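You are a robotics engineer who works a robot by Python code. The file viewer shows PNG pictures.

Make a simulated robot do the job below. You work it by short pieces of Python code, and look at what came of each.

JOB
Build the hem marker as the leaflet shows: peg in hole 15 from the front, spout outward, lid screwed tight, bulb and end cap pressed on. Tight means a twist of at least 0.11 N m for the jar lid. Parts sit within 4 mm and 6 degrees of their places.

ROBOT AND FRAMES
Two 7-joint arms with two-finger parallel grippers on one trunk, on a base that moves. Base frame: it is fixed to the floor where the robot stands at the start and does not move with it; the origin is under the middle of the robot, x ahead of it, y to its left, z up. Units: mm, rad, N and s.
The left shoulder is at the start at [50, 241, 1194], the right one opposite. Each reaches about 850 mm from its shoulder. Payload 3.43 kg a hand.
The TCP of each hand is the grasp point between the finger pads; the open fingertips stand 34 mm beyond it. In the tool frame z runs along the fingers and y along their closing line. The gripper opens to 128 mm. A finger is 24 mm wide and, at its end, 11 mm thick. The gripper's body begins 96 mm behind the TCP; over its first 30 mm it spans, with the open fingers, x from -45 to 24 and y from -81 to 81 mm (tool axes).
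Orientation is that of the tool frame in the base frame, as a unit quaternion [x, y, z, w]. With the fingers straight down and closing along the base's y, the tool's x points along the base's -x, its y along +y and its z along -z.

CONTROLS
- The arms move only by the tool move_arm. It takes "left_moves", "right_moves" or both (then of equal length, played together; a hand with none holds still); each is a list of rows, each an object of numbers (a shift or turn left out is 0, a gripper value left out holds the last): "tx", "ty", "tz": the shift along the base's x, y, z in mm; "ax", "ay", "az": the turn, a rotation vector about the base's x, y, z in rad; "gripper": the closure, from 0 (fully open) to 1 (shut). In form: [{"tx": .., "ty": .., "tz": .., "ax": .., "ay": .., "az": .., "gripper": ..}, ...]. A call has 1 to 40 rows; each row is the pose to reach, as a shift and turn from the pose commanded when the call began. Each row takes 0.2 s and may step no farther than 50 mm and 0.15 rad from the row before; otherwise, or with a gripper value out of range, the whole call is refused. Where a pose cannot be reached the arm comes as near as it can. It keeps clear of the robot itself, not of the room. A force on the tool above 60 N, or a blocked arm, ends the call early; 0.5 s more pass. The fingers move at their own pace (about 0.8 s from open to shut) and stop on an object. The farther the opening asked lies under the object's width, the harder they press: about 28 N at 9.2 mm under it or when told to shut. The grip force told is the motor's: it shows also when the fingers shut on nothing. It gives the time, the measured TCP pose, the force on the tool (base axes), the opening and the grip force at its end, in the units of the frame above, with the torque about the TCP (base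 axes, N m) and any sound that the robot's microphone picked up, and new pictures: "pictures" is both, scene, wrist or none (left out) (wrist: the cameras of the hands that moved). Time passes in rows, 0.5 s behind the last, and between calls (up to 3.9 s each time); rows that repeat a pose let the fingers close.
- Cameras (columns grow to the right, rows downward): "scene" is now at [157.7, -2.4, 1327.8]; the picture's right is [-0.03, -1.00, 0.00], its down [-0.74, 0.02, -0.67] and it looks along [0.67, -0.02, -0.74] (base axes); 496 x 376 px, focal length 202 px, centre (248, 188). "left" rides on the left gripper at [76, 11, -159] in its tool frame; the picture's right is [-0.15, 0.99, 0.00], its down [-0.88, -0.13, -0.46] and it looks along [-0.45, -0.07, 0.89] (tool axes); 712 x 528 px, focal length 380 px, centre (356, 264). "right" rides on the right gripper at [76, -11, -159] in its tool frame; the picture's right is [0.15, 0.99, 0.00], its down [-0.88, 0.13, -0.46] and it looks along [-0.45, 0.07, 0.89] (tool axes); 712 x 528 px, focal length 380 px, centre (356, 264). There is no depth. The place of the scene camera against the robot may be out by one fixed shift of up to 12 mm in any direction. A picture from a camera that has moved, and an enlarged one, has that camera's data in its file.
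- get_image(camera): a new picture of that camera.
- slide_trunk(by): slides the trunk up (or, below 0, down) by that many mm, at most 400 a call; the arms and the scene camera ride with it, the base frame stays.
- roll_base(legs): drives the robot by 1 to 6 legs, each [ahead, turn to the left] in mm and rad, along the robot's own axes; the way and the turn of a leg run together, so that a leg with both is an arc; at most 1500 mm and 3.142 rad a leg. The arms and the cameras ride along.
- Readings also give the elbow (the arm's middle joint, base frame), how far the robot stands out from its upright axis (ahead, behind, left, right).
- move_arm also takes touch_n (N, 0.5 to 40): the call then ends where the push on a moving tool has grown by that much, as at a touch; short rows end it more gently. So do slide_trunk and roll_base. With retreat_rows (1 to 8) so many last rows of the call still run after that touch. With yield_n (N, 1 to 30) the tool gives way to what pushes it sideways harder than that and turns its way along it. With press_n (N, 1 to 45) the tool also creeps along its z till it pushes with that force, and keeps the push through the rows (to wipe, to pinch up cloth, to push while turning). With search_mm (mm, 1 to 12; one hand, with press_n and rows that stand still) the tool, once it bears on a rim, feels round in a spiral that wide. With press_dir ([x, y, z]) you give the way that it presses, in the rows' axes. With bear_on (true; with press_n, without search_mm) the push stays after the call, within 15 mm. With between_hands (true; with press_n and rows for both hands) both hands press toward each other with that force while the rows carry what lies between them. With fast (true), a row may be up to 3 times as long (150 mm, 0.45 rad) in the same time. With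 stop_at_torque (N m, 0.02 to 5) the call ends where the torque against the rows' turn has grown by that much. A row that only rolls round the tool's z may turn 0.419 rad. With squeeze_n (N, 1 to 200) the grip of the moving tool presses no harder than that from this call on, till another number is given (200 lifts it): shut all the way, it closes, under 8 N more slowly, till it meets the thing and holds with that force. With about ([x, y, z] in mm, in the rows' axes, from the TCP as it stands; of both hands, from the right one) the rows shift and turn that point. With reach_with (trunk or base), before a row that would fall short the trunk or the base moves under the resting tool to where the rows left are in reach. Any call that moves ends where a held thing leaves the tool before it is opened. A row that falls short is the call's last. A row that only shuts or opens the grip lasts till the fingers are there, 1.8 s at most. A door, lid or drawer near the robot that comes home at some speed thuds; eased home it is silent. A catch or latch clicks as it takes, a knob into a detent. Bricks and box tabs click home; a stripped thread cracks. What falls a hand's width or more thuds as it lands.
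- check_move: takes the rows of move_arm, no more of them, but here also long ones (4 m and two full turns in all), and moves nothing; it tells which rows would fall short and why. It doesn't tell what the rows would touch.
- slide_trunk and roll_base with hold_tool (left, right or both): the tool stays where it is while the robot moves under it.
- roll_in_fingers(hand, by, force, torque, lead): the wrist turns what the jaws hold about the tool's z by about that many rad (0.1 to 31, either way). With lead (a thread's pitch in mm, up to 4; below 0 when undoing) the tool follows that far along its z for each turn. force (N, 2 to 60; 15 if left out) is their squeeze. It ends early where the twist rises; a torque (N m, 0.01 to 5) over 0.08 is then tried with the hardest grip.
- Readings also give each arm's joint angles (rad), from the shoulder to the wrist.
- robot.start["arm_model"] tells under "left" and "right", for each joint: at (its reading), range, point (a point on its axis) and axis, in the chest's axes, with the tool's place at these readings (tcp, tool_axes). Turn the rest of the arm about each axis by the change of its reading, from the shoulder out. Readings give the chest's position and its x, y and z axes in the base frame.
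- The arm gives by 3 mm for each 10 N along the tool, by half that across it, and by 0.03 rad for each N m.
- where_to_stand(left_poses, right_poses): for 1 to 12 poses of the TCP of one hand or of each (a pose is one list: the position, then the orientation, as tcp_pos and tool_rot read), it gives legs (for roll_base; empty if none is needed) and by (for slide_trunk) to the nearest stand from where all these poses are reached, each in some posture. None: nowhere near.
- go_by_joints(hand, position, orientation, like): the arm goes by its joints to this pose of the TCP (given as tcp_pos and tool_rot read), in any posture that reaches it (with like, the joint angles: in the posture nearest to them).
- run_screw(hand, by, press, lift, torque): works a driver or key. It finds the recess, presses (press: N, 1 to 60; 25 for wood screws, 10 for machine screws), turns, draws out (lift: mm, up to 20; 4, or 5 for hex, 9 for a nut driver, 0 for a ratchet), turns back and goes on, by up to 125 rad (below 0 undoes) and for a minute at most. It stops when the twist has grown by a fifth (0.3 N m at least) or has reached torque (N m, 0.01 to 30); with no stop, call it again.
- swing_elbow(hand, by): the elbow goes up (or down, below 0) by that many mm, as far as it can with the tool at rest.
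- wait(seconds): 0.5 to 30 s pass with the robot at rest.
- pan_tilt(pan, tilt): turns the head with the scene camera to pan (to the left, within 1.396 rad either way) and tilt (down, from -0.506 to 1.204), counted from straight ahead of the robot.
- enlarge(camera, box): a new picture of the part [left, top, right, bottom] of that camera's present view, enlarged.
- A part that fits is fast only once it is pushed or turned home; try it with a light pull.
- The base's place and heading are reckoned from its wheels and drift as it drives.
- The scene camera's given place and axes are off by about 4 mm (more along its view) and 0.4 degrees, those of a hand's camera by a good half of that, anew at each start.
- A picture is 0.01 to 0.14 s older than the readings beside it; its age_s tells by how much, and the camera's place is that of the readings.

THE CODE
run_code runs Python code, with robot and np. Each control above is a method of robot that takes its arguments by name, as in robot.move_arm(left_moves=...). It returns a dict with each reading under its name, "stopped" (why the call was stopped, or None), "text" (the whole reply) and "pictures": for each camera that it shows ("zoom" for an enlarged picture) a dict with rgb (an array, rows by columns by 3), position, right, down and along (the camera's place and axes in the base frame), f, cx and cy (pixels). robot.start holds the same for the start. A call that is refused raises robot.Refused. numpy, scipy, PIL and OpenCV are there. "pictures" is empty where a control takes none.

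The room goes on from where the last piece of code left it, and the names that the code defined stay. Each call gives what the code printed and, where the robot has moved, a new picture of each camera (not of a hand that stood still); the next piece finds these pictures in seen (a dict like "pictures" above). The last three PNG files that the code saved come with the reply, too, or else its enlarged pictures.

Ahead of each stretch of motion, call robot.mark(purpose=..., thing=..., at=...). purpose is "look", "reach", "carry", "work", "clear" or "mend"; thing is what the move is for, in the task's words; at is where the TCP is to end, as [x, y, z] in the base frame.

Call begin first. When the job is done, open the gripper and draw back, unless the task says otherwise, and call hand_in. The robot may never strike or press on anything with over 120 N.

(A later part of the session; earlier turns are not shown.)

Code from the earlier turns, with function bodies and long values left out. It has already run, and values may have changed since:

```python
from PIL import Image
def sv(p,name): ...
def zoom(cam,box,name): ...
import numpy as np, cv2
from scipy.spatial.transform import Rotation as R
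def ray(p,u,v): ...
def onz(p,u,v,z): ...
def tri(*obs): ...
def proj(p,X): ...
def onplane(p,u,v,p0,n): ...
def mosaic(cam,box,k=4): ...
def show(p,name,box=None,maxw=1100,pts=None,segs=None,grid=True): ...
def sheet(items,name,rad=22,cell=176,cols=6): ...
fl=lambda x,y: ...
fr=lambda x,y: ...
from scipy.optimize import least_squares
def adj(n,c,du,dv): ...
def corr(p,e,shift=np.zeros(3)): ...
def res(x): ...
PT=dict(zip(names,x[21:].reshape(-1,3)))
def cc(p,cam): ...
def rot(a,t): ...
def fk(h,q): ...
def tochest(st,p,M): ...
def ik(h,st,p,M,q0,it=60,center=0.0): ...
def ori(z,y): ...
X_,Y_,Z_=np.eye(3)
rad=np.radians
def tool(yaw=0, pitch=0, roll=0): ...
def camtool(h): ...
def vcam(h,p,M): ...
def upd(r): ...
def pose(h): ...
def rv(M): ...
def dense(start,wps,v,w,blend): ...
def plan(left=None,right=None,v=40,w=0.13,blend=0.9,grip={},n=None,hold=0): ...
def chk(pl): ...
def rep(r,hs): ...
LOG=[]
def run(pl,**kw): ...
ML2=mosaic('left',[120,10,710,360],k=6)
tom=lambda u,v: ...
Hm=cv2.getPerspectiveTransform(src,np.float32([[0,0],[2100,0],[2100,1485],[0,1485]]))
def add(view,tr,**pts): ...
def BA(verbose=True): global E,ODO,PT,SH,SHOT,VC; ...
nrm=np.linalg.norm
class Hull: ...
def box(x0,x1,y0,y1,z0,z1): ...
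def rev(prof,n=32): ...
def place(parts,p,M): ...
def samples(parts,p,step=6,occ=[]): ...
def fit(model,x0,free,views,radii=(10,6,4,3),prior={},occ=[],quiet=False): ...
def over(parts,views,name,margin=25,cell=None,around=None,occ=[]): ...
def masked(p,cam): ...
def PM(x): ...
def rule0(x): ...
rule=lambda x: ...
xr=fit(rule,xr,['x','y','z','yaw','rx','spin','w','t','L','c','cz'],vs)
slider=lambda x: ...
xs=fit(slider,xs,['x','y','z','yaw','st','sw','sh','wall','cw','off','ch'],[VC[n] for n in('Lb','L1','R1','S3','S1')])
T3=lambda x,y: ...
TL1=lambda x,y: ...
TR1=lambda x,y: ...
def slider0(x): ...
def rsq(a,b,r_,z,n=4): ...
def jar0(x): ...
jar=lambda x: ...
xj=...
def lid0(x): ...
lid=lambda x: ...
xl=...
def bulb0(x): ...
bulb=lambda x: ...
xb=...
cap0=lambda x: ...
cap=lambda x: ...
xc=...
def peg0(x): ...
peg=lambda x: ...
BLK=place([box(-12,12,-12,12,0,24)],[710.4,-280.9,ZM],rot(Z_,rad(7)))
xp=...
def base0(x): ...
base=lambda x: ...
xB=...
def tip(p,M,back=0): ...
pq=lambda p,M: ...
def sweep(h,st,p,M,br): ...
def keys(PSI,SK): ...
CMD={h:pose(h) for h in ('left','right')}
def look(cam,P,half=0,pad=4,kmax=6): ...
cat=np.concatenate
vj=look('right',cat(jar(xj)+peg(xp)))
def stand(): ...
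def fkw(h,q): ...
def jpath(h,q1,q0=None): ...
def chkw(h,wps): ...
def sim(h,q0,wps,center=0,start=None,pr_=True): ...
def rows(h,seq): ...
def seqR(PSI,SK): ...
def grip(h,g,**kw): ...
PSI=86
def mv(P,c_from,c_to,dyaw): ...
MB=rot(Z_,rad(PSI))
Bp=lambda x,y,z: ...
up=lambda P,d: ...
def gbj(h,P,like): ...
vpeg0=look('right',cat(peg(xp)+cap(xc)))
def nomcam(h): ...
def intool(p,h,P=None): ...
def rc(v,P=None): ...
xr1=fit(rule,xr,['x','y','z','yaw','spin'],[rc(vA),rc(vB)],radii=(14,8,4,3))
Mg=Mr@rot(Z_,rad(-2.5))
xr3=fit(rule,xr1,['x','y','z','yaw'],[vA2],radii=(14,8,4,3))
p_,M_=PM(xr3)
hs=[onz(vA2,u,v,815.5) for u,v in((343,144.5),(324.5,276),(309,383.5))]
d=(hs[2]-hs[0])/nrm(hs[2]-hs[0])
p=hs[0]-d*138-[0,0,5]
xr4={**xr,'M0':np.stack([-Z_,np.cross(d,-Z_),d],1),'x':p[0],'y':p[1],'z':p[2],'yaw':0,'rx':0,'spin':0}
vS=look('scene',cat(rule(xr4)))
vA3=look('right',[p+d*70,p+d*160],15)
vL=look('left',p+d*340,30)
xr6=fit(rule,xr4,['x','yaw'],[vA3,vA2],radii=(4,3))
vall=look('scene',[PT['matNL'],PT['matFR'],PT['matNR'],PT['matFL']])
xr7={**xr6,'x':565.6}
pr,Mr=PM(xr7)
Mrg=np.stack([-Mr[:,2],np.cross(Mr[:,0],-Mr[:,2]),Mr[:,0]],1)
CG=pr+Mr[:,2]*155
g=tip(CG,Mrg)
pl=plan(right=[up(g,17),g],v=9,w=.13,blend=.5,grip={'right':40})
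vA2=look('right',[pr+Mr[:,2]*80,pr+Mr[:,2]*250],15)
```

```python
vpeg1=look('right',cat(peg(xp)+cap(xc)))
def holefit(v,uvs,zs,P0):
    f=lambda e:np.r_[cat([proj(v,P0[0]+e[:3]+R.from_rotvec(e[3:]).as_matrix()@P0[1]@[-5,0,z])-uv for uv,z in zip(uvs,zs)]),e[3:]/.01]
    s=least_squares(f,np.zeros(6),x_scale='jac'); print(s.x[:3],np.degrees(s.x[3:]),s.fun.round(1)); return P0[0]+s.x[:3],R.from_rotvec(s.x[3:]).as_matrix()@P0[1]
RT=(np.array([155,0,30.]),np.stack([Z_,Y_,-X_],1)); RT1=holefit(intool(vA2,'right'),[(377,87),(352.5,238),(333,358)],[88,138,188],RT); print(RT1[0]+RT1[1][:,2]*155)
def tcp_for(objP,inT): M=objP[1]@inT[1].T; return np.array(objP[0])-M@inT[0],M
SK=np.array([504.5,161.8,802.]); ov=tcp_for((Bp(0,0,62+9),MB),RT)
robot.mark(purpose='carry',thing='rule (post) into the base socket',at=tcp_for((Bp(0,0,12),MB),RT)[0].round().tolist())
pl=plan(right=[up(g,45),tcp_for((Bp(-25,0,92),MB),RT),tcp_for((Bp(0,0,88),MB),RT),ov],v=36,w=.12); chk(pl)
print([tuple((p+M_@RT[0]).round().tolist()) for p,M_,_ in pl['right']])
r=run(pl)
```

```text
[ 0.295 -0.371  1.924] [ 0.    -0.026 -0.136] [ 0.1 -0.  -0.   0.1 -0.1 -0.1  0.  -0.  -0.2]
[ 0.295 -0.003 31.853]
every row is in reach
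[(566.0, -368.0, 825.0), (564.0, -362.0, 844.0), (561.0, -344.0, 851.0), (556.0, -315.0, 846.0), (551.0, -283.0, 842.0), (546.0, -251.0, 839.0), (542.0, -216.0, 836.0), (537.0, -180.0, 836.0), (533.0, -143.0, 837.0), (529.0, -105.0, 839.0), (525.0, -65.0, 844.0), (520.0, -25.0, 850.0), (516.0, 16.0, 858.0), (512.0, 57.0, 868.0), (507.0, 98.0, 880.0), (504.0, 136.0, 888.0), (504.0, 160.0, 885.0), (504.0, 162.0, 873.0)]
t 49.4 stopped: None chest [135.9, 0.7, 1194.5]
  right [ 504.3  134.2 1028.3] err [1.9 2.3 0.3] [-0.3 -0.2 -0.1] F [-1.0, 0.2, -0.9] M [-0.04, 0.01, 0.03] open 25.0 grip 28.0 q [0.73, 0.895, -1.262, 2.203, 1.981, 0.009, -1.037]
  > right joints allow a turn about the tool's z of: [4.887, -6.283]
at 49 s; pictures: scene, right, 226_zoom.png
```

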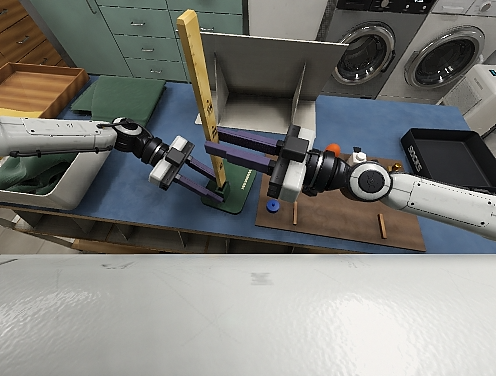

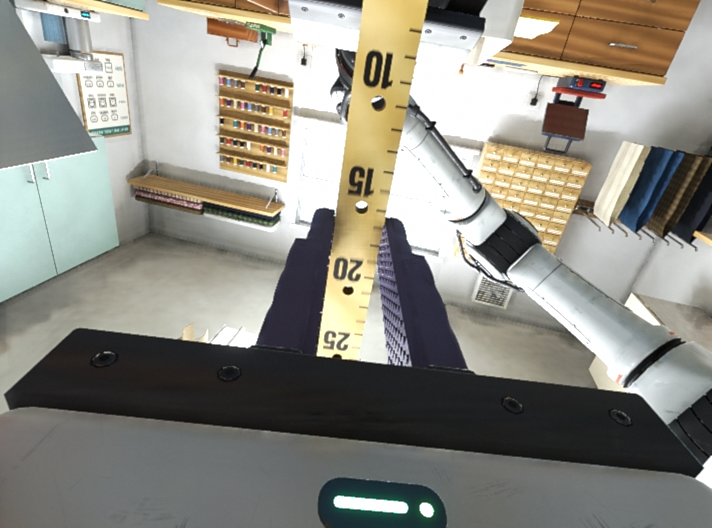

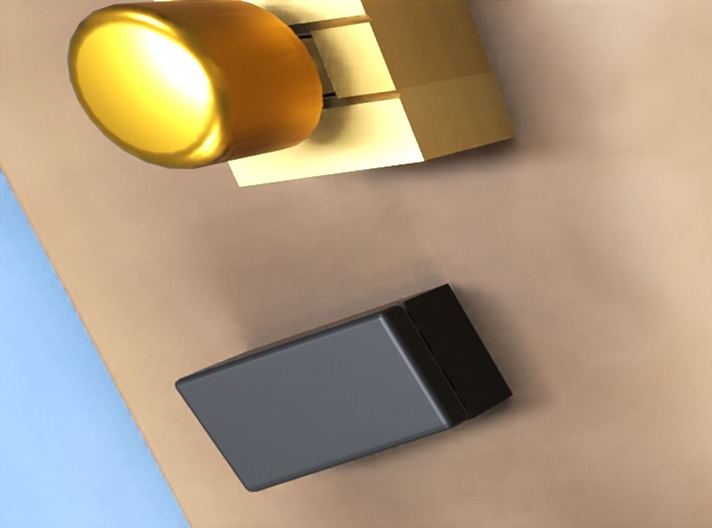

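```python
def asx(P,**kw): return dict(x=P[0][0],y=P[0][1],z=P[0][2],M0=P[1],yaw=0,rx=0,ry=0,spin=0,**kw)
def held(inT,P=None): P=P or pose('right'); return P[0]+P[1]@inT[0],P[1]@inT[1]
def anchor(v,model,xref,free=('x','y','z'),**kw):
    # shift the view's camera so that the reference part is seen at xref
    xf=fit(model,xref,list(free),[v],**kw); q=dict(v); q['position']=v['position']+PM(xref)[0]-PM(xf)[0]; return q
RD=dict(w=26.1,t=10.05,L=340,c=1.5,cz=4.1)
XB={**xB,'x':SK[0],'y':SK[1],'z':SK[2],'yaw':86.15,'st':22.2,'sw':38.3}; sock=lambda x:base(x)[:1]
vL=look('left',Bp(0,0,66),24); vS=look('scene',Bp(0,0,80),30); vS2=look('scene',[Bp(0,0,200),Bp(0,0,420)],15)
xR=asx(held(RT1),**RD)
vLa=anchor(vL,sock,XB,radii=(25,12,6,4)); vSa=anchor(vS,sock,XB,free=('x','y'),occ=rule(xR),radii=(8,4,3))
vS2a=dict(vS2,position=vS2['position']+vSa['position']-vS['position'])
xR=fit(rule,xR,['x','y','z','yaw','rx','ry'],[vLa,vSa,vS2a],radii=(25,12,6,3))
print('foot in base frame',MB.T@(PM(xR)[0]-SK),np.degrees(rv(MB.T@PM(xR)[1])))
over(rule(xR)+sock(XB),[vLa,vSa],'z1.png',around=(Bp(0,0,66),20),cell=560,margin=0)
```

```text
{'x': 504.5, 'y': 159.23, 'z': 801.38} n 125 med 0.24
{'x': 503.82, 'y': 161.4} n 72 med 0.21
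{'x': 507.2, 'y': 161.89, 'z': 873.61, 'yaw': 0.27, 'rx': -0.22, 'ry': 0.55} n 463 med 0.26
foot in base frame [ 0.276 -2.688 71.606] [0.214 0.508 0.2  ]
at 49 s; pictures: z1.png
```

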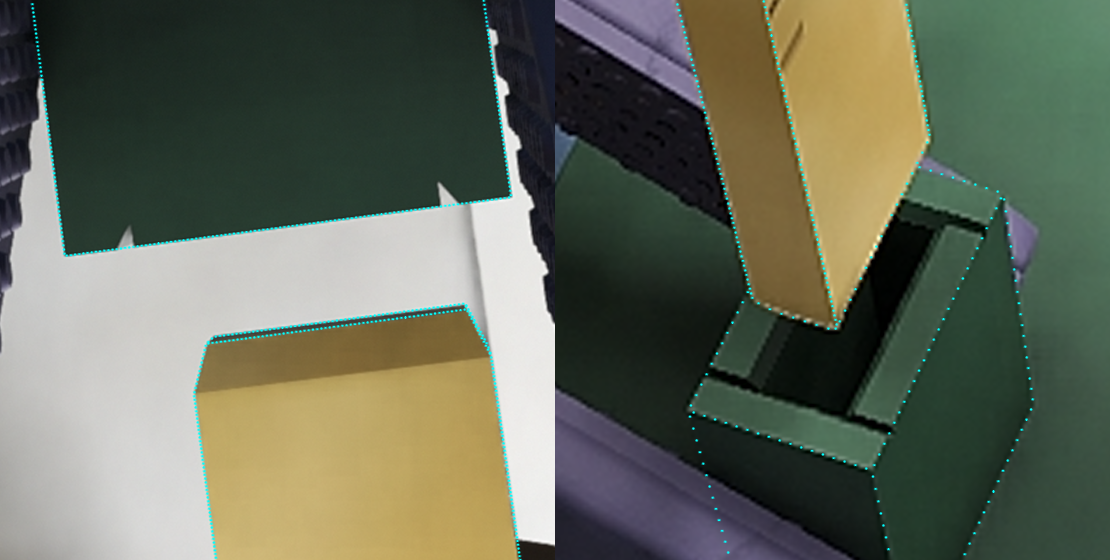

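```python
def corrected(now,want,h='right'):
    dR=want[1]@now[1].T; return np.array(want[0])+dR@(CMD[h][0]-now[0]),dR@CMD[h][1]
C1=corrected(PM(xR),(Bp(0,0,64),MB))
robot.mark(purpose='work',thing='rule (post) into the base socket',at=up(C1,-52)[0].round().tolist())
pl=plan(right=[C1,up(C1,-52)],v=8,blend=.3)
r=run(pl,touch_n=18); rep(r,['left'])
```

```text
t 52.3 stopped: None chest [135.6, 0.6, 1193.2]
  right [500.4 132.  973.1] err [1.5 1.5 5. ] [ 0.6 -0.4 -0.2] F [2.3, 1.6, 6.9] M [0.05, -0.06, -0.02] open 25.3 grip 27.6 q [0.267, 0.728, -0.878, 2.08, 2.051, -0.246, -1.388]
  > right joints allow a turn about the tool's z of: [5.061, -1.745]
t 52.3 stopped: None chest [135.6, 0.6, 1193.2]
  left [505.  187.8 845.8] err [-1.7  1.6  2.8] [-0.2 -0.2 -0. ] F [-0.2, 0.4, -4.3] M [-0.04, 0.22, -0.01] open 38.3 grip 28.0 q [1.382, 0.71, -2.054, 1.436, -0.319, 0.941, 1.148]
  > right joints allow a turn about the tool's z of: [5.061, -1.745]
at 52 s; pictures: scene, right
```

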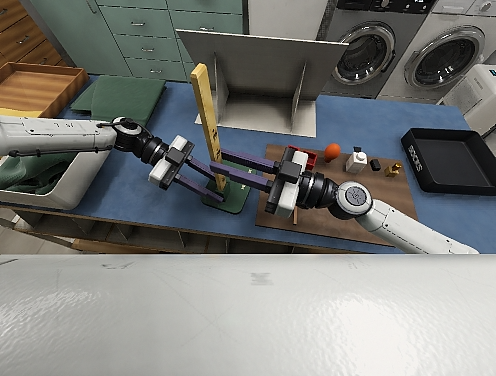

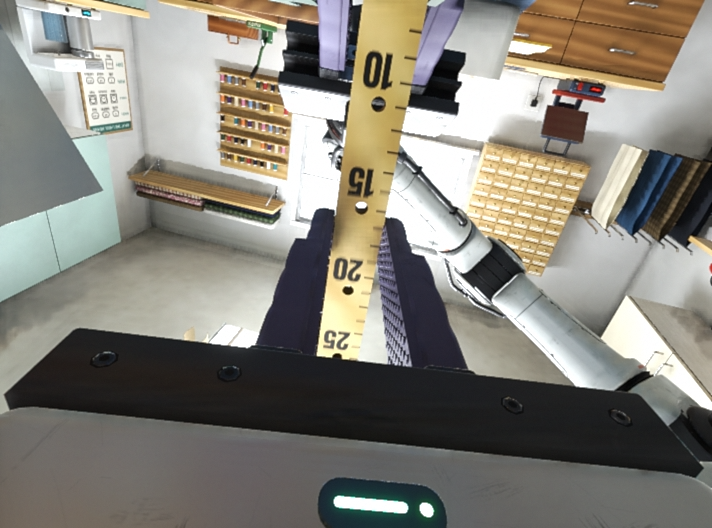

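```python
C2=(CMD['right'][0]+[1,.7,-12],CMD['right'][1])
r=run(plan(right=[C2],n=4),touch_n=22); rep(r,['left'])
vS=look('scene',Bp(0,0,60),30); vS2=look('scene',[Bp(0,0,250),Bp(0,0,360)],15)
xR=asx(held(RT1),**RD); vSa=anchor(vS,sock,XB,free=('x','y'),occ=rule(xR),radii=(8,4,3)); vS2a=dict(vS2,position=vS2['position']+vSa['position']-vS['position'])
xR=fit(rule,xR,['x','y','z','yaw','rx','ry'],[vSa,vS2a],radii=(12,6,3),occ=sock(XB),prior=dict(x=.5,y=.5)); print('foot in base frame',MB.T@(PM(xR)[0]-SK),np.degrees(rv(MB.T@PM(xR)[1])))
over(rule(xR)+sock(XB),[vSa,vS2a],'z1.png',cell=500)
```

```text
t 53.4 stopped: None chest [134.7, 0.1, 1193.7]
  right [499.9 132.1 966.1] err [-0.   0.9 10. ] [ 1.4 -0.4  0. ] F [1.3, 1.2, 19.4] M [0.36, -0.06, 0.01] open 25.3 grip 28.5 q [0.223, 0.695, -0.834, 2.054, 2.07, -0.29, -1.44]
  > right joints allow a turn about the tool's z of: [5.061, -1.745]
t 53.4 stopped: None chest [134.7, 0.1, 1193.7]
  left [505.  187.8 845.8] err [-1.7  1.6  2.8] [-0.2 -0.2 -0. ] F [1.5, 0.7, -6.9] M [0.16, 0.31, -0.05] open 38.3 grip 28.3 q [1.381, 0.709, -2.053, 1.433, -0.319, 0.942, 1.147]
  > right joints allow a turn about the tool's z of: [5.061, -1.745]
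{'x': 503.98, 'y': 161.47} n 69 med 0.23
{'x': 507.63, 'y': 163.75, 'z': 811.37, 'yaw': 0.14, 'rx': -1.5, 'ry': 0.24} n 203 med 0.2
foot in base frame [ 2.161 -2.986  9.371] [-0.559 -0.423 -0.034]
at 53 s; pictures: scene, right, z1.png
```

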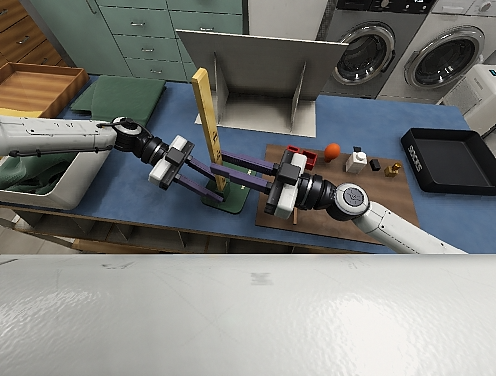

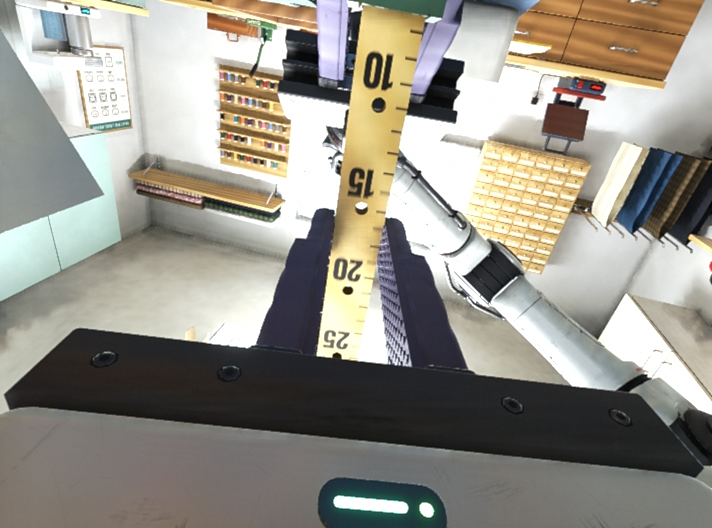

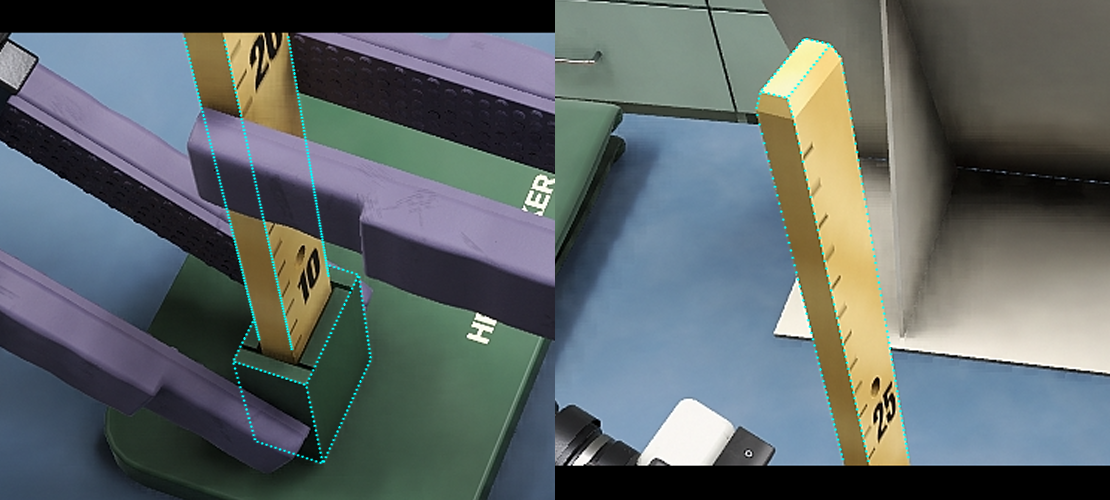

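```python
vH=look('right',[Bp(-5,0,62),Bp(-5,0,150)],14); sv(vH,'z1.png')
```

```text
at 53 s; pictures: z1.png
```

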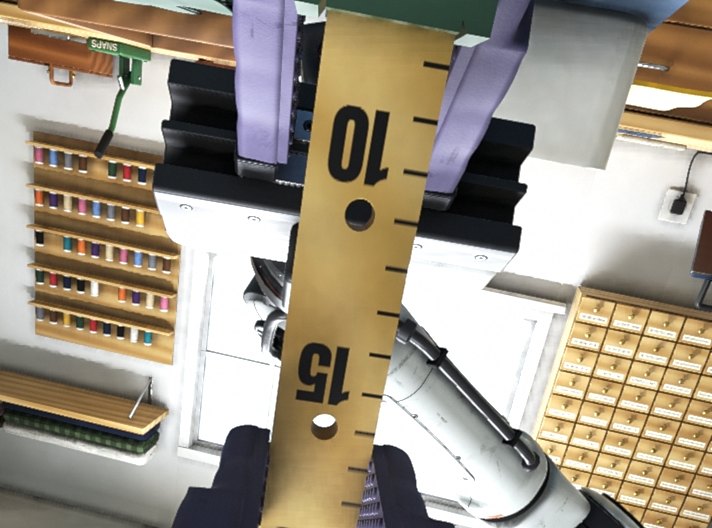

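```python
Ph=held(RT1); n_=MB[:,0]; p0=Ph[0]+Ph[1]@[-5,0,155]
h10,h15,rim=onplane(vH,360,214,p0,n_),onplane(vH,324,427,p0,n_),onplane(vH,390,20,p0-1.2*n_,n_); print(h10,h15,rim,(h10-rim)[2])
C3=(CMD['right'][0]+[0,0,13],CMD['right'][1])
r=run(plan(right=[C3],n=3)); rep(r,['left'])
```

```text
[501.325 158.914 899.904] [500.996 158.937 950.132] [502.093 157.657 864.02 ] 35.88398234114811
t 54.2 stopped: None chest [136.8, -0.2, 1192.6]
  right [501.4 132.3 966.8] err [ 1.5  1.1 -2.3] [ 0.2 -0.2  0. ] F [1.9, 4.6, -2.4] M [0.22, -0.14, 0.01] open 25.3 grip 27.6 q [0.257, 0.721, -0.869, 2.07, 2.044, -0.26, -1.388]
  > right joints allow a turn about the tool's z of: [5.061, -1.745]
t 54.2 stopped: None chest [136.8, -0.2, 1192.6]
  left [505.  187.8 845.8] err [-1.7  1.6  2.8] [-0.2 -0.2 -0. ] F [-0.9, -0.4, -5.2] M [0.22, 0.3, 0.0] open 38.3 grip 28.1 q [1.384, 0.712, -2.054, 1.438, -0.319, 0.939, 1.15]
  > right joints allow a turn about the tool's z of: [5.061, -1.745]
at 54 s; pictures: scene, right
```

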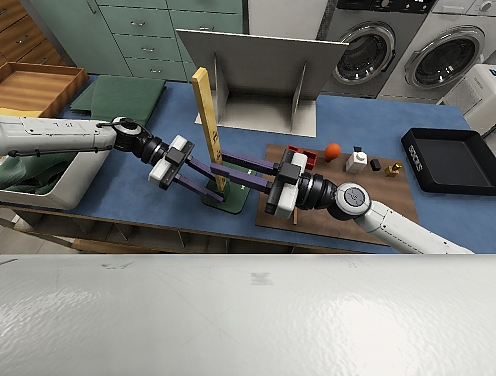

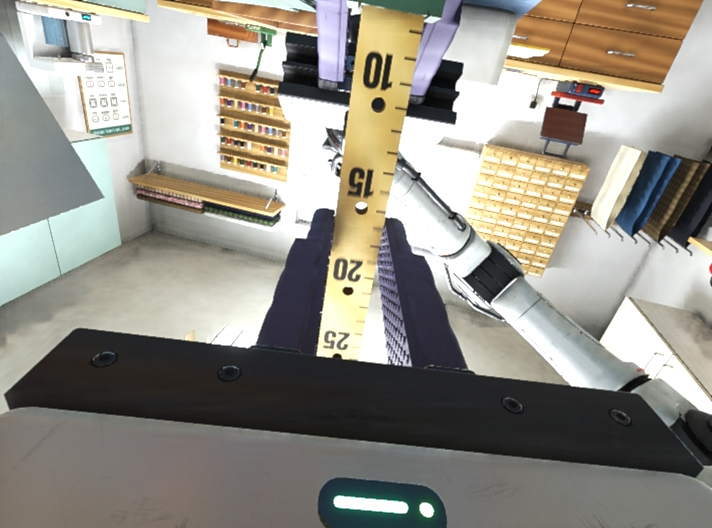

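```python
r=run(plan(right=[(CMD['right'][0]+[.5,1,2.5],None)],n=1))
vH2=look('right',[Bp(-5,0,62),Bp(-5,0,150)],14); sv(vH2,'z1.png')
ZM=806
BLK=place([box(-12,12,-12,12,0,24)],[710,-280.7,ZM],rot(Z_,rad(7)))
pv=[rc(vpeg0),vpeg1,rc(vj)]
xp1=fit(peg,{**xp,'rx':0,'ry':0},['x','y','z','r','h','rx','ry'],pv,radii=(25,12,6,4),prior=dict(r=.3,h=.5,rx=1,ry=1)); xc1=fit(cap,{**xc,'z':ZM},['x','y','z','yaw','t','w','h'],pv,radii=(25,12,6,4),prior=dict(t=.3,w=.3,h=.3))
over(peg(xp1)+cap(xc1),pv,'z2.png',occ=BLK)
```

```text
t 54.7 stopped: None chest [136.6, -0.6, 1193.0]
  right [500.2 131.8 971. ] err [-0.2 -0.4 -0.6] [0.  0.1 0. ] F [0.3, 0.3, 0.6] M [-0.03, 0.04, -0.02] open 25.3 grip 28.0 q [0.288, 0.737, -0.895, 2.08, 2.03, -0.239, -1.351]
  > right joints allow a turn about the tool's z of: [5.061, -1.745]
{'x': 709.12, 'y': -281.73, 'z': 849.93, 'r': 7.16, 'h': 20.96, 'rx': 0.28, 'ry': -2.12} n 260 med 0.98
{'x': 723.76, 'y': -239.83, 'z': 803.76, 'yaw': 106.36, 't': 15.5, 'w': 31.91, 'h': 16.47} n 357 med 0.34
at 55 s; pictures: scene, right, z1.png, z2.png
```

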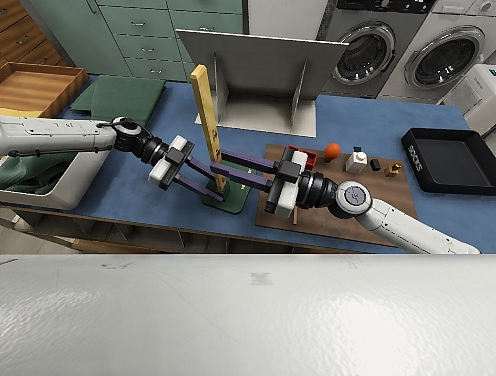

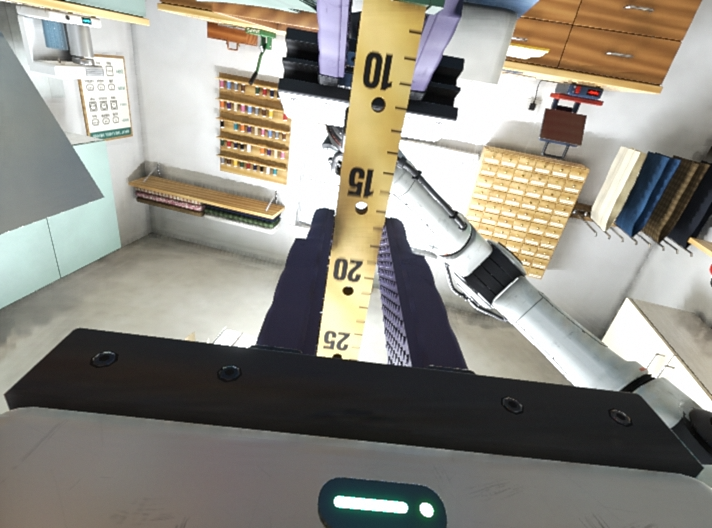

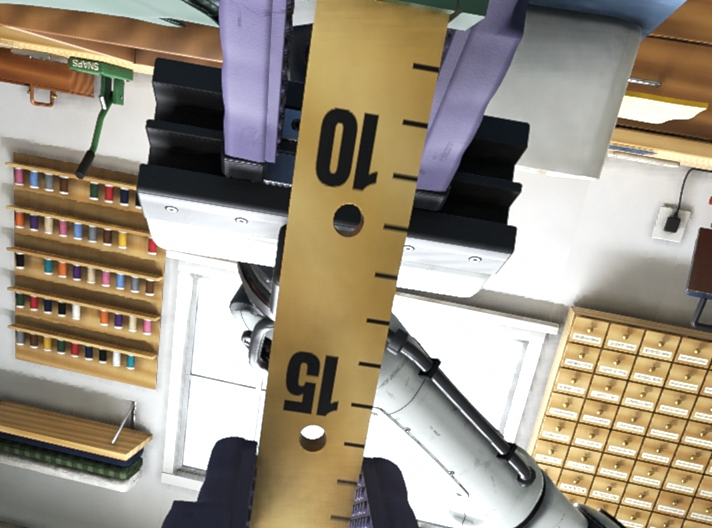

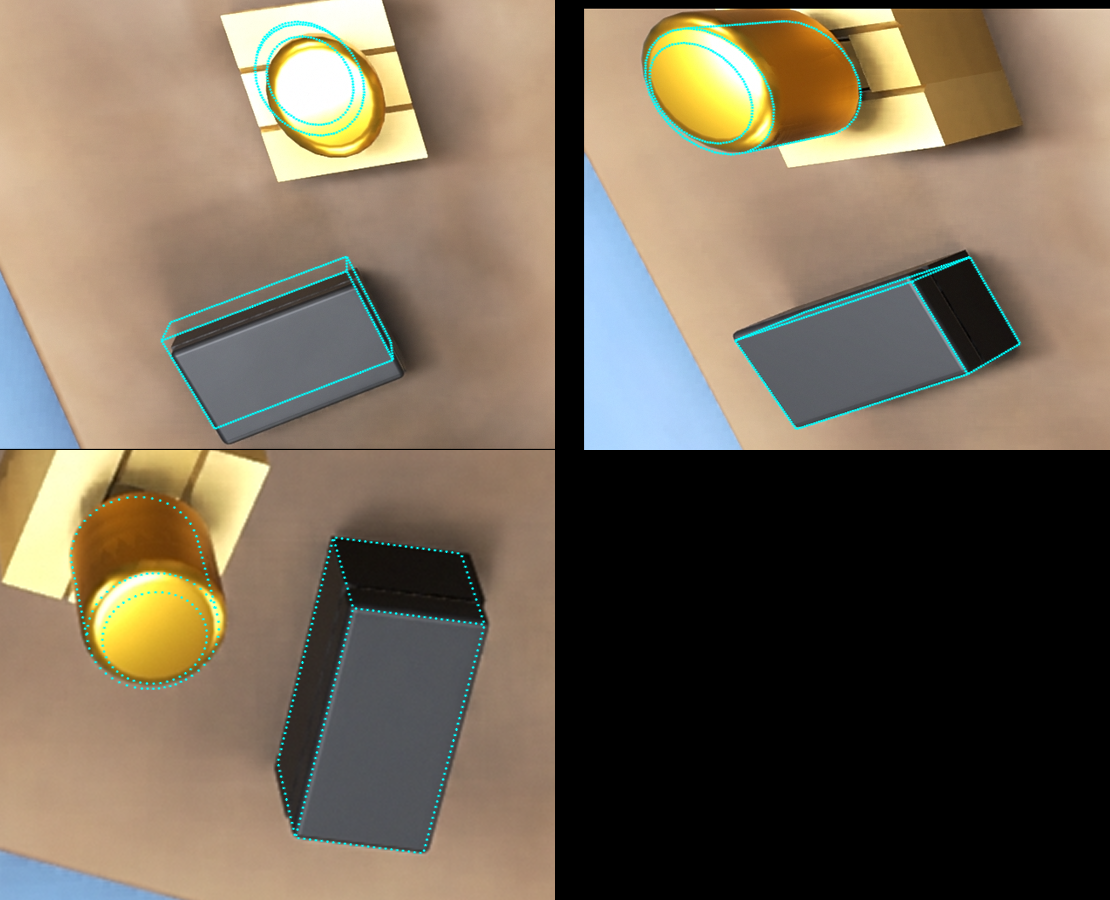

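```python
Z0=CMD['right'][0].copy()
r=run(plan(right=[(Z0+[0,0,-23],None)],n=5),touch_n=34)
vH3=look('right',[Bp(-5,0,62),Bp(-5,0,150)],14); sv(vH3,'z1.png')
```

```text
t 56.3 stopped: None chest [134.4, -0.7, 1192.6]
  right [499.8 132.4 963.4] err [-0.6  0.2 14.8] [ 2.2 -0.4 -0.2] F [1.9, 0.3, 25.1] M [0.72, -0.05, -0.05] open 25.3 grip 28.2 q [0.187, 0.665, -0.803, 2.032, 2.105, -0.319, -1.504]
  > right joints allow a turn about the tool's z of: [5.061, -1.745]
at 56 s; pictures: scene, right, z1.png
```

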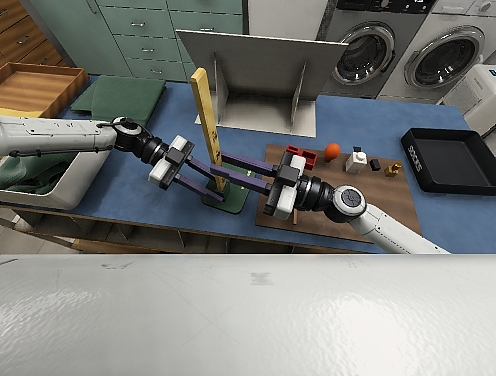

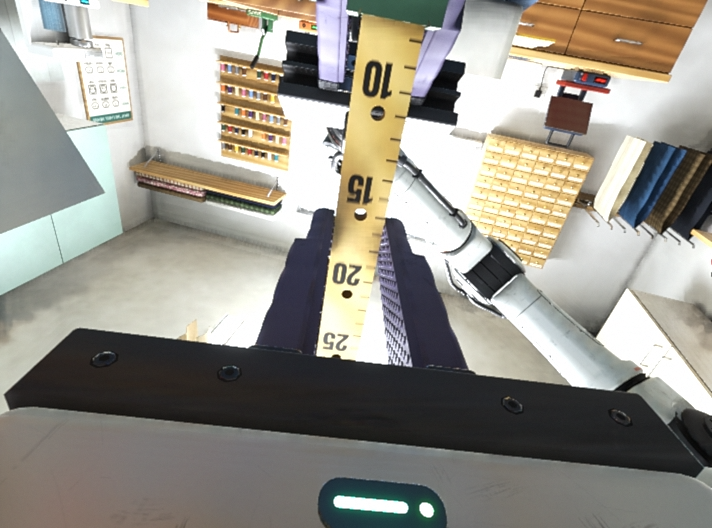

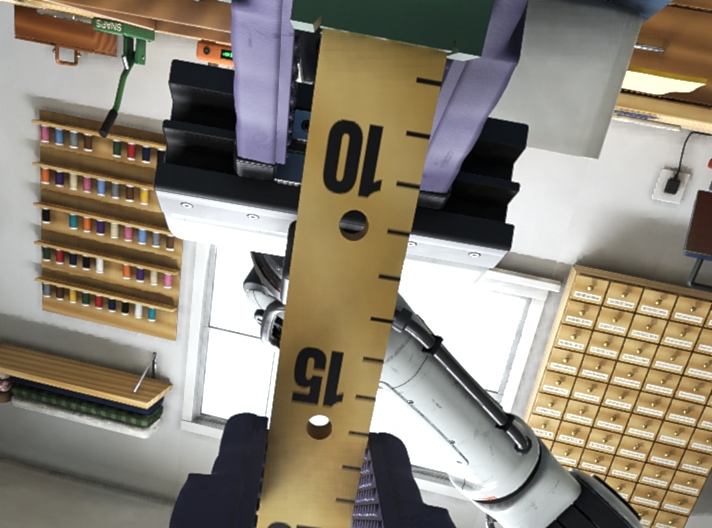

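```python
def rect(x0,y0,x1,y1,s): return cv2.warpPerspective(ML2['rgb'],np.array([[s,0,-s*x0],[0,s,-s*y0],[0,0,1]])@Hm,(int((x1-x0)*s),int((y1-y0)*s)),flags=cv2.INTER_CUBIC)
Image.fromarray(rect(1650,1010,2050,1310,2.75)).save('z1.png')
Image.fromarray(np.hstack([rect(60,1180,350,1440,2),rect(1300,940,1560,1200,2)])).save('z2.png')
pg=tip([710,-280.5,835],tool(PSI)); Z1=np.array([Z0[0],Z0[1],964.5])
print(chkw('right',[(Z1-MB[:,0]*40,CMD['right'][1]),up(pg,60),pg,up(pg,50),tip(Bp(-50,0,148),tool(PSI,90)),tip(Bp(-10,0,148),tool(PSI,90))]))
```

```text
every row is in reach
at 56 s; pictures: scene, z1.png, z2.png
```

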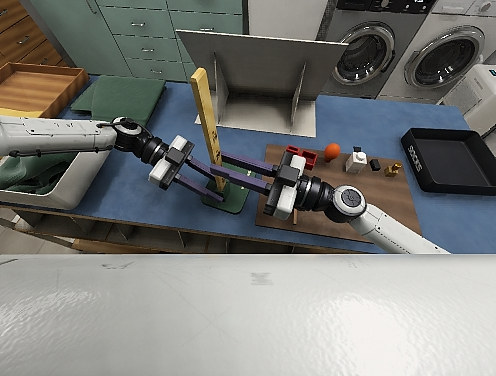

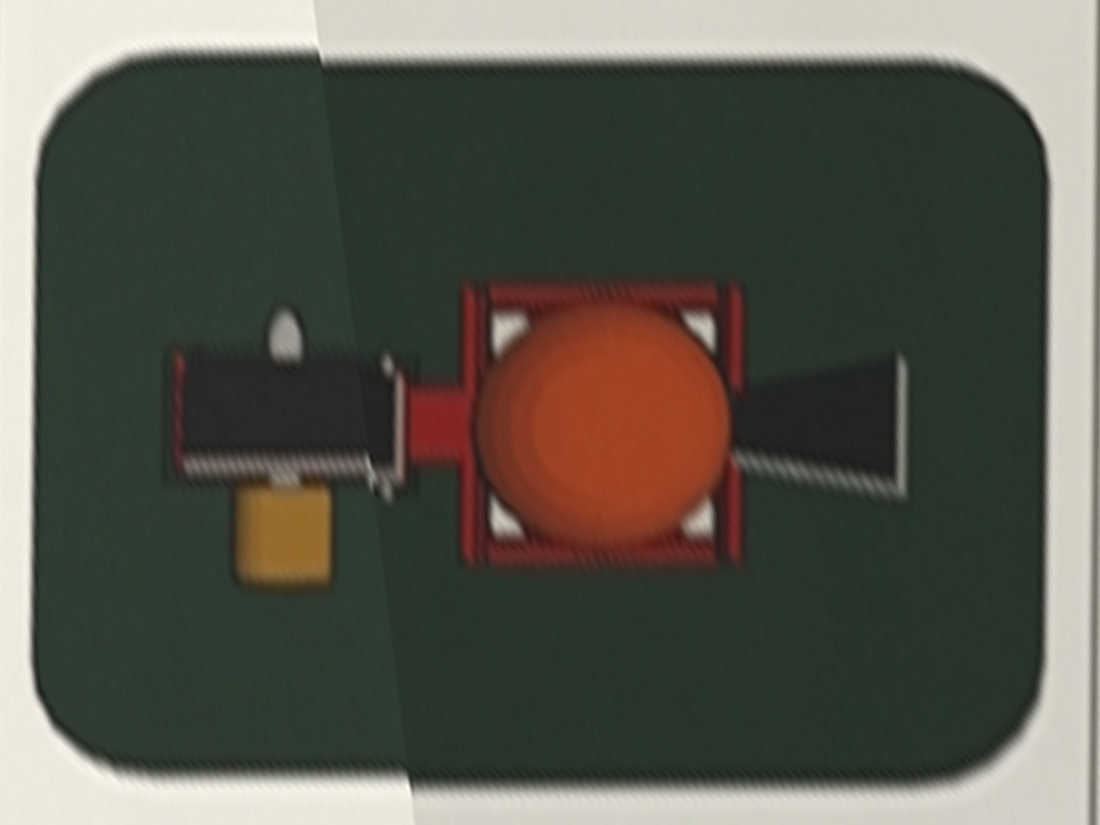

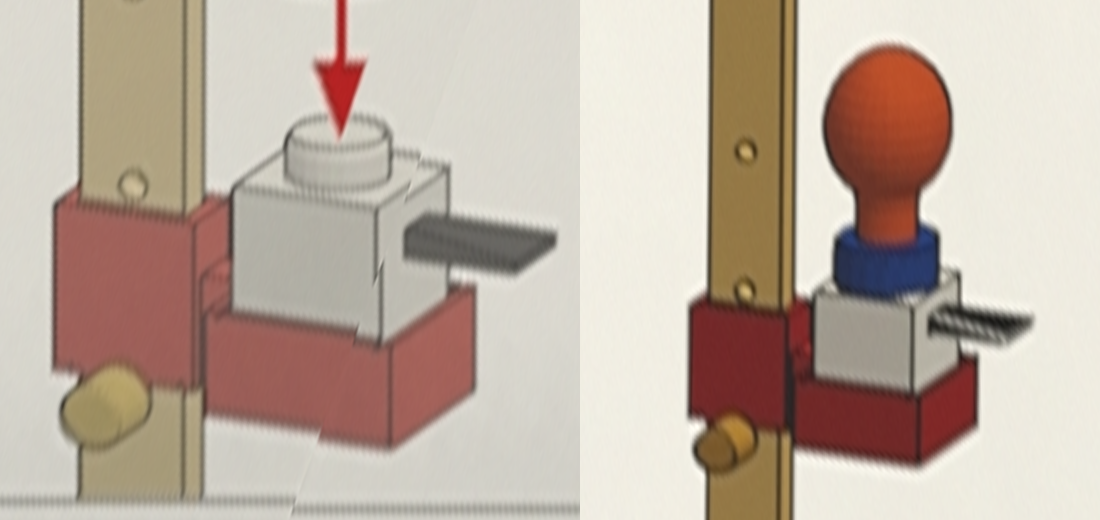

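```python
MH=CMD['right'][1]; HOLE_REF=dict(cmd=Z0.copy(),M=MH.copy())
robot.mark(purpose='clear',thing='rule (post)',at=(Z1-MB[:,0]*30).round().tolist())
r=run({'right':[(Z1,MH,None),(Z1,MH,38)]})
robot.mark(purpose='reach',thing='peg',at=pg[0].round().tolist())
r=run(plan(right=[(Z1-MB[:,0]*45,MH),up(pg,70),up(pg,26)],v=42,w=.135))
vP=look('right',[710,-280.5,842],16); xp2=fit(peg,{**xp,'x':710,'y':-280.5,'z':851,'r':8,'h':18},['x','y','z'],[vP],radii=(25,12,6,4)); over(peg(xp2),[vP],'z1.png',occ=BLK,margin=80,cell=500)
```

```text
t 57.3 stopped: None chest [136.2, -0.5, 1191.4]
  right [499.4 133.1 965.6] err [-1.   0.9  1.1] [ 0.  -0.2 -0.2] F [0.3, 0.4, -0.3] M [-0.02, -0.02, -0.02] open 38.6 grip 0.0 q [0.269, 0.731, -0.89, 2.072, 2.044, -0.241, -1.384]
  > right joints allow a turn about the tool's z of: [5.061, -1.745]
t 61.0 stopped: None chest [136.1, -0.5, 1191.8]
  right [ 711.8 -280.9  893.8] err [ 1.8 -0.4 -1.2] [ 0.2 -0.  -0.1] F [0.3, -1.3, -0.4] M [-0.01, 0.01, -0.01] open 38.6 grip 0.0 q [1.021, 1.105, -1.012, 1.52, 1.333, -1.613, -0.88]
  > right joints allow a turn about the tool's z of: [3.84, -2.094]
{'x': 709.2, 'y': -281.55, 'z': 849.16} n 165 med 0.53
at 61 s; pictures: scene, right, z1.png
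```

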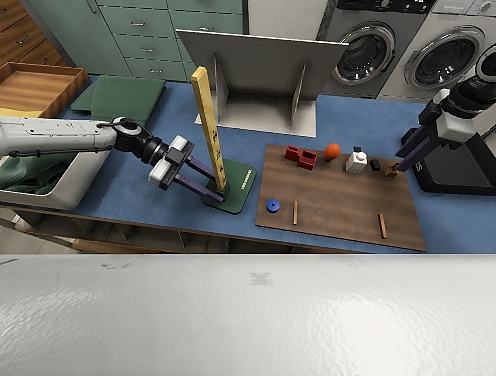

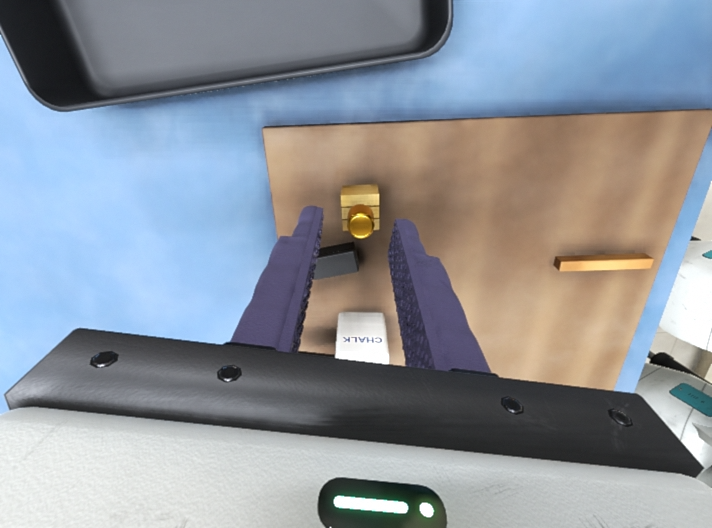

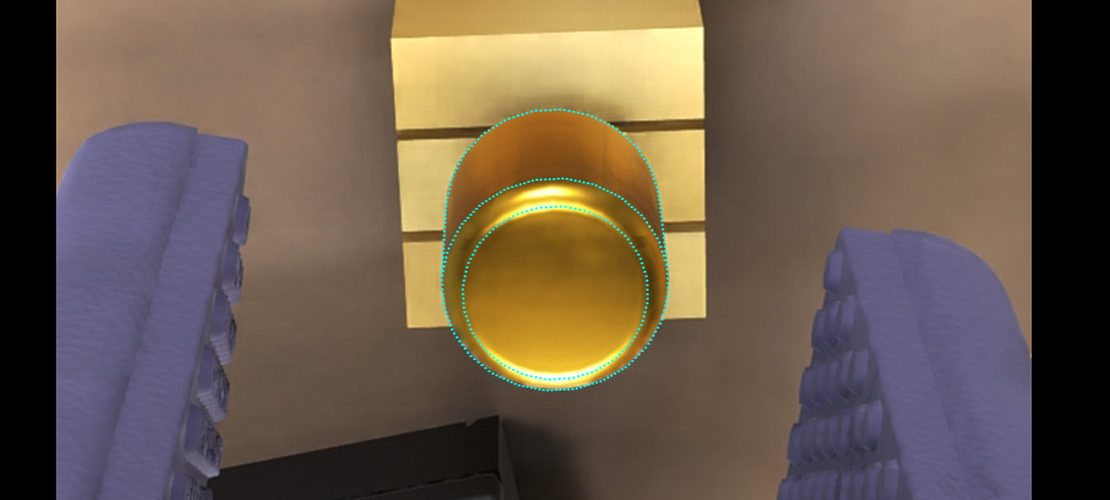

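```python
pg=tip([708.4,-281.6,835.5],tool(PSI)); pl=plan(right=[pg],v=14); pl['right'].append(pg+(0,))
r=run(pl)
vP=look('right',[709,-281.5,842],16); xp3=fit(peg,xp2,['x','y','z'],[vP],radii=(25,12,6,4)); over(peg(xp3),[vP],'z1.png',occ=BLK,margin=80,cell=400)
P_=pose('right'); print(P_[1].T@(PM(xp3)[0]-P_[0]))
vS=look('scene',Bp(0,0,60),30); vS2=look('scene',[Bp(0,0,230),Bp(0,0,360)],15); vS3=look('scene',[Bp(0,0,100),Bp(0,0,230)],15)
xR=asx((Bp(0,0,10),MB),**RD); vSa=anchor(vS,sock,XB,free=('x','y'),occ=rule(xR),radii=(8,4,3)); dS=vSa['position']-vS['position']; sh=lambda v:dict(v,position=v['position']+dS)
vLa=anchor(look('left',Bp(0,0,70),24),sock,XB,radii=(25,12,6,4))
xR=fit(rule,xR,['x','y','z','yaw','rx','ry'],[vSa,sh(vS2),sh(vS3),vLa],radii=(12,6,3),occ=sock(XB)); print('foot in base frame',MB.T@(PM(xR)[0]-SK),np.degrees(rv(MB.T@PM(xR)[1])))
```

```text
t 62.9 stopped: None chest [136.1, -0.5, 1191.7]
  right [ 709.3 -281.2  869.8] err [0.9 0.4 0.3] [ 0.2 -0.  -0.1] F [-0.5, -0.1, -0.6] M [-0.02, 0.02, -0.01] open 14.4 grip 27.6 q [0.974, 1.103, -1.023, 1.513, 1.318, -1.555, -0.881]
  > right joints allow a turn about the tool's z of: [3.84, -2.094]
{'x': 707.38, 'y': -281.76, 'z': 849.77} n 160 med 0.71
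[ 0.759  1.877 20.027]
{'x': 503.9, 'y': 161.46} n 71 med 0.23
{'x': 504.51, 'y': 159.1, 'z': 801.41} n 112 med 0.24
{'x': 504.37, 'y': 161.49, 'z': 812.48, 'yaw': 0.37, 'rx': -0.2, 'ry': 0.23} n 561 med 0.22
foot in base frame [-0.314  0.11  10.476] [0.215 0.216 0.365]
at 63 s; pictures: scene, right, z1.png
```

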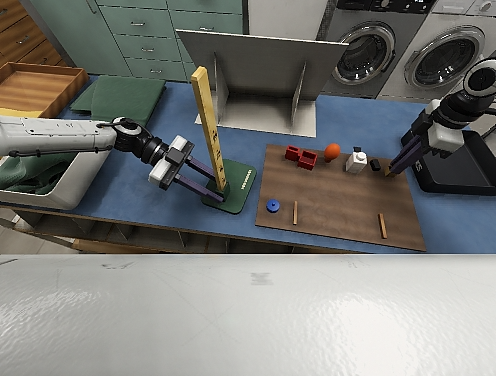

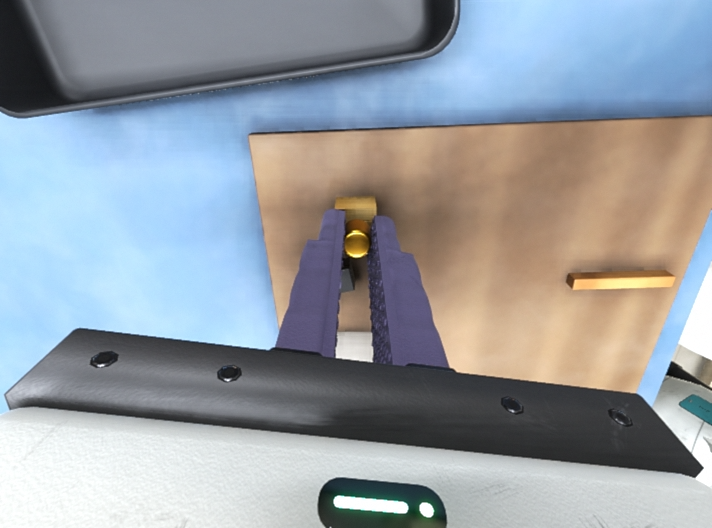

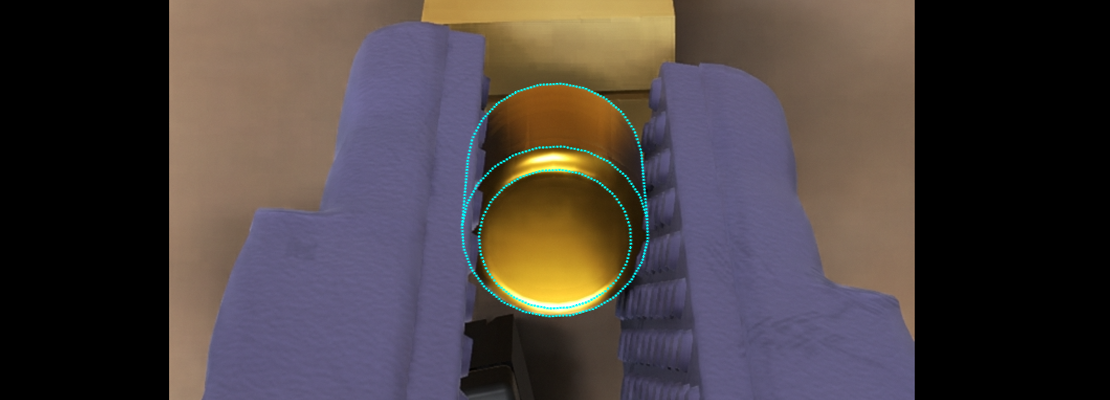

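```python
H15=np.array([503.2,163,949.6]); MH=tool(PSI,90); nB=MB[:,0]
robot.mark(purpose='carry',thing='peg into hole 15',at=(H15-nB*49).round().tolist())
r=run(plan(right=[up(pg,62),(H15-nB*120,MH),(H15-nB*80,MH)],v=36,w=.13,blend=.7))
PG=(np.array([0,0,20.]),np.diag([1,-1,-1.]))
def peg0(x): r_=x['r']; return [rev([(r_-1.5,0),(r_,-1.5),(r_,-x['h']+1.5),(r_-1.5,-x['h'])],24),rev([(x['pr'],-x['h']),(x['pr'],-x['h']-x['pl']+x['tl']),(x['tr'],-x['h']-x['pl'])],16)]
vP=look('right',H15-nB*25,22); vS=look('scene',H15-nB*25,25); sv(vP,'z1.png'); sv(vS,'z2.png')
```

```text
t 66.8 stopped: None chest [136.1, -0.6, 1191.6]
  right [497.6  85.5 950.4] err [-0.   2.3  0.8] [0.1 0.1 0. ] F [-0.5, -1.2, -1.1] M [-0.02, 0.02, -0.05] open 14.4 grip 27.9 q [0.11, 0.827, -0.752, 2.084, 2.328, -0.354, -1.679]
  > right joints allow a turn about the tool's z of: [5.061, -1.571]
at 67 s; pictures: scene, right, z1.png, z2.png
```

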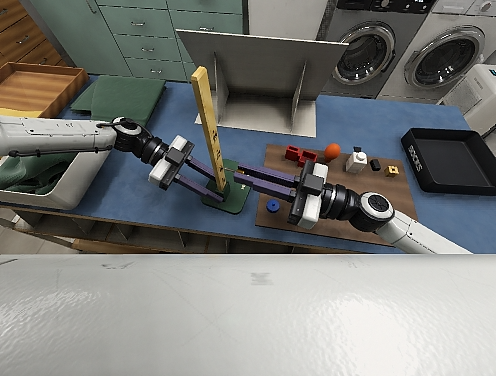

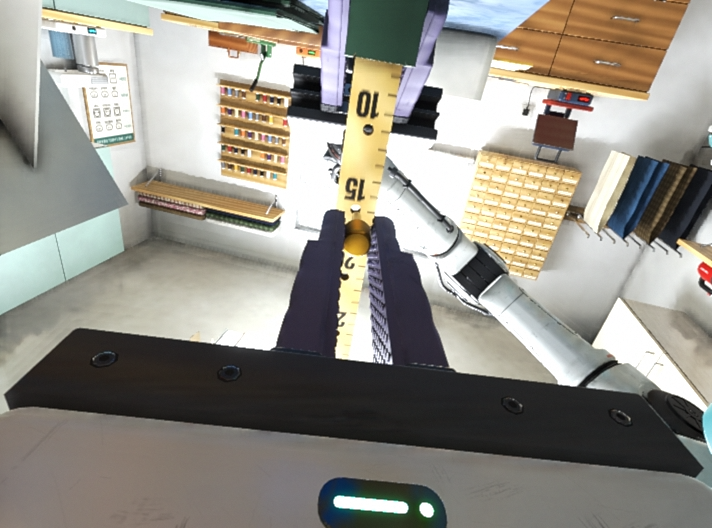

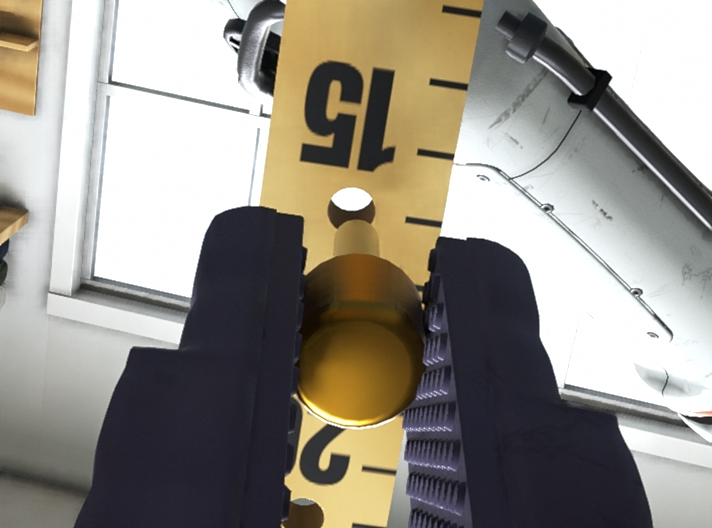

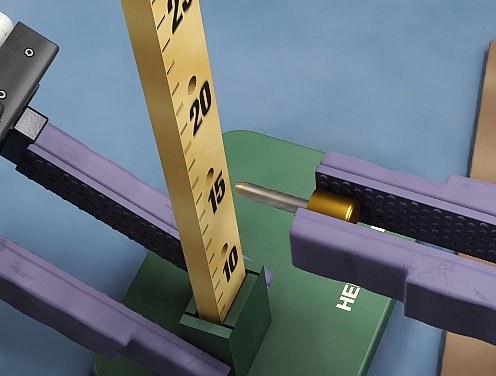

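```python
def anchor_pt(v,uv,X):
    o,d=ray(v,*uv); w=np.array(X)-o; return dict(v,position=o+w-d*(w@d))
Hf=H15-nB*5; a1=anchor_pt(vP,(351.5,211),Hf); a2=anchor_pt(vS,(210,174.5),Hf); print(a1['position']-vP['position'],a2['position']-vS['position'])
xg=asx(held(PG),r=8,h=18,pr=2.9,pl=30,tl=6,tr=1.2)
a1['hide']=[np.array([[0,200],[304,200],[296,528],[0,528]]),np.array([[430,230],[712,230],[712,528],[405,528]])]; a2['hide']=[np.array([[292,206],[496,265],[496,376],[290,270]])]
xg=fit(peg,xg,['x','y','z','rx','yaw','pr','pl','tl','tr'],[a1,a2],radii=(14,8,4,3),prior=dict(tl=1,tr=.3,pr=.3,rx=2,yaw=2))
Pg=PM(xg); tipP=Pg[0]-Pg[1][:,2]*(18+xg['pl']); print('tip',MB.T@(tipP-Hf),'axis',MB.T@-Pg[1][:,2],'knob face',MB.T@(Pg[0]-Pg[1][:,2]*18-Hf))
over(peg(xg)+place([rev([(3.2,0),(3.2,.01)])],Hf,MH),[a1,a2],'z1.png',cell=500)
```

```text
[-1.067  0.241 -0.643] [-1.577  1.515 -0.491]
{'x': 498.43, 'y': 102.58, 'z': 949.05, 'rx': 0.56, 'yaw': 0.2, 'pr': 3.02, 'pl': 34.67, 'tl': 8.77, 'tr': -0.02} n 191 med 0.58
tip [-2.941  0.774  0.01 ] axis [1.    0.004 0.011] knob face [-37.604   0.625  -0.359]
at 67 s; pictures: z1.png
```

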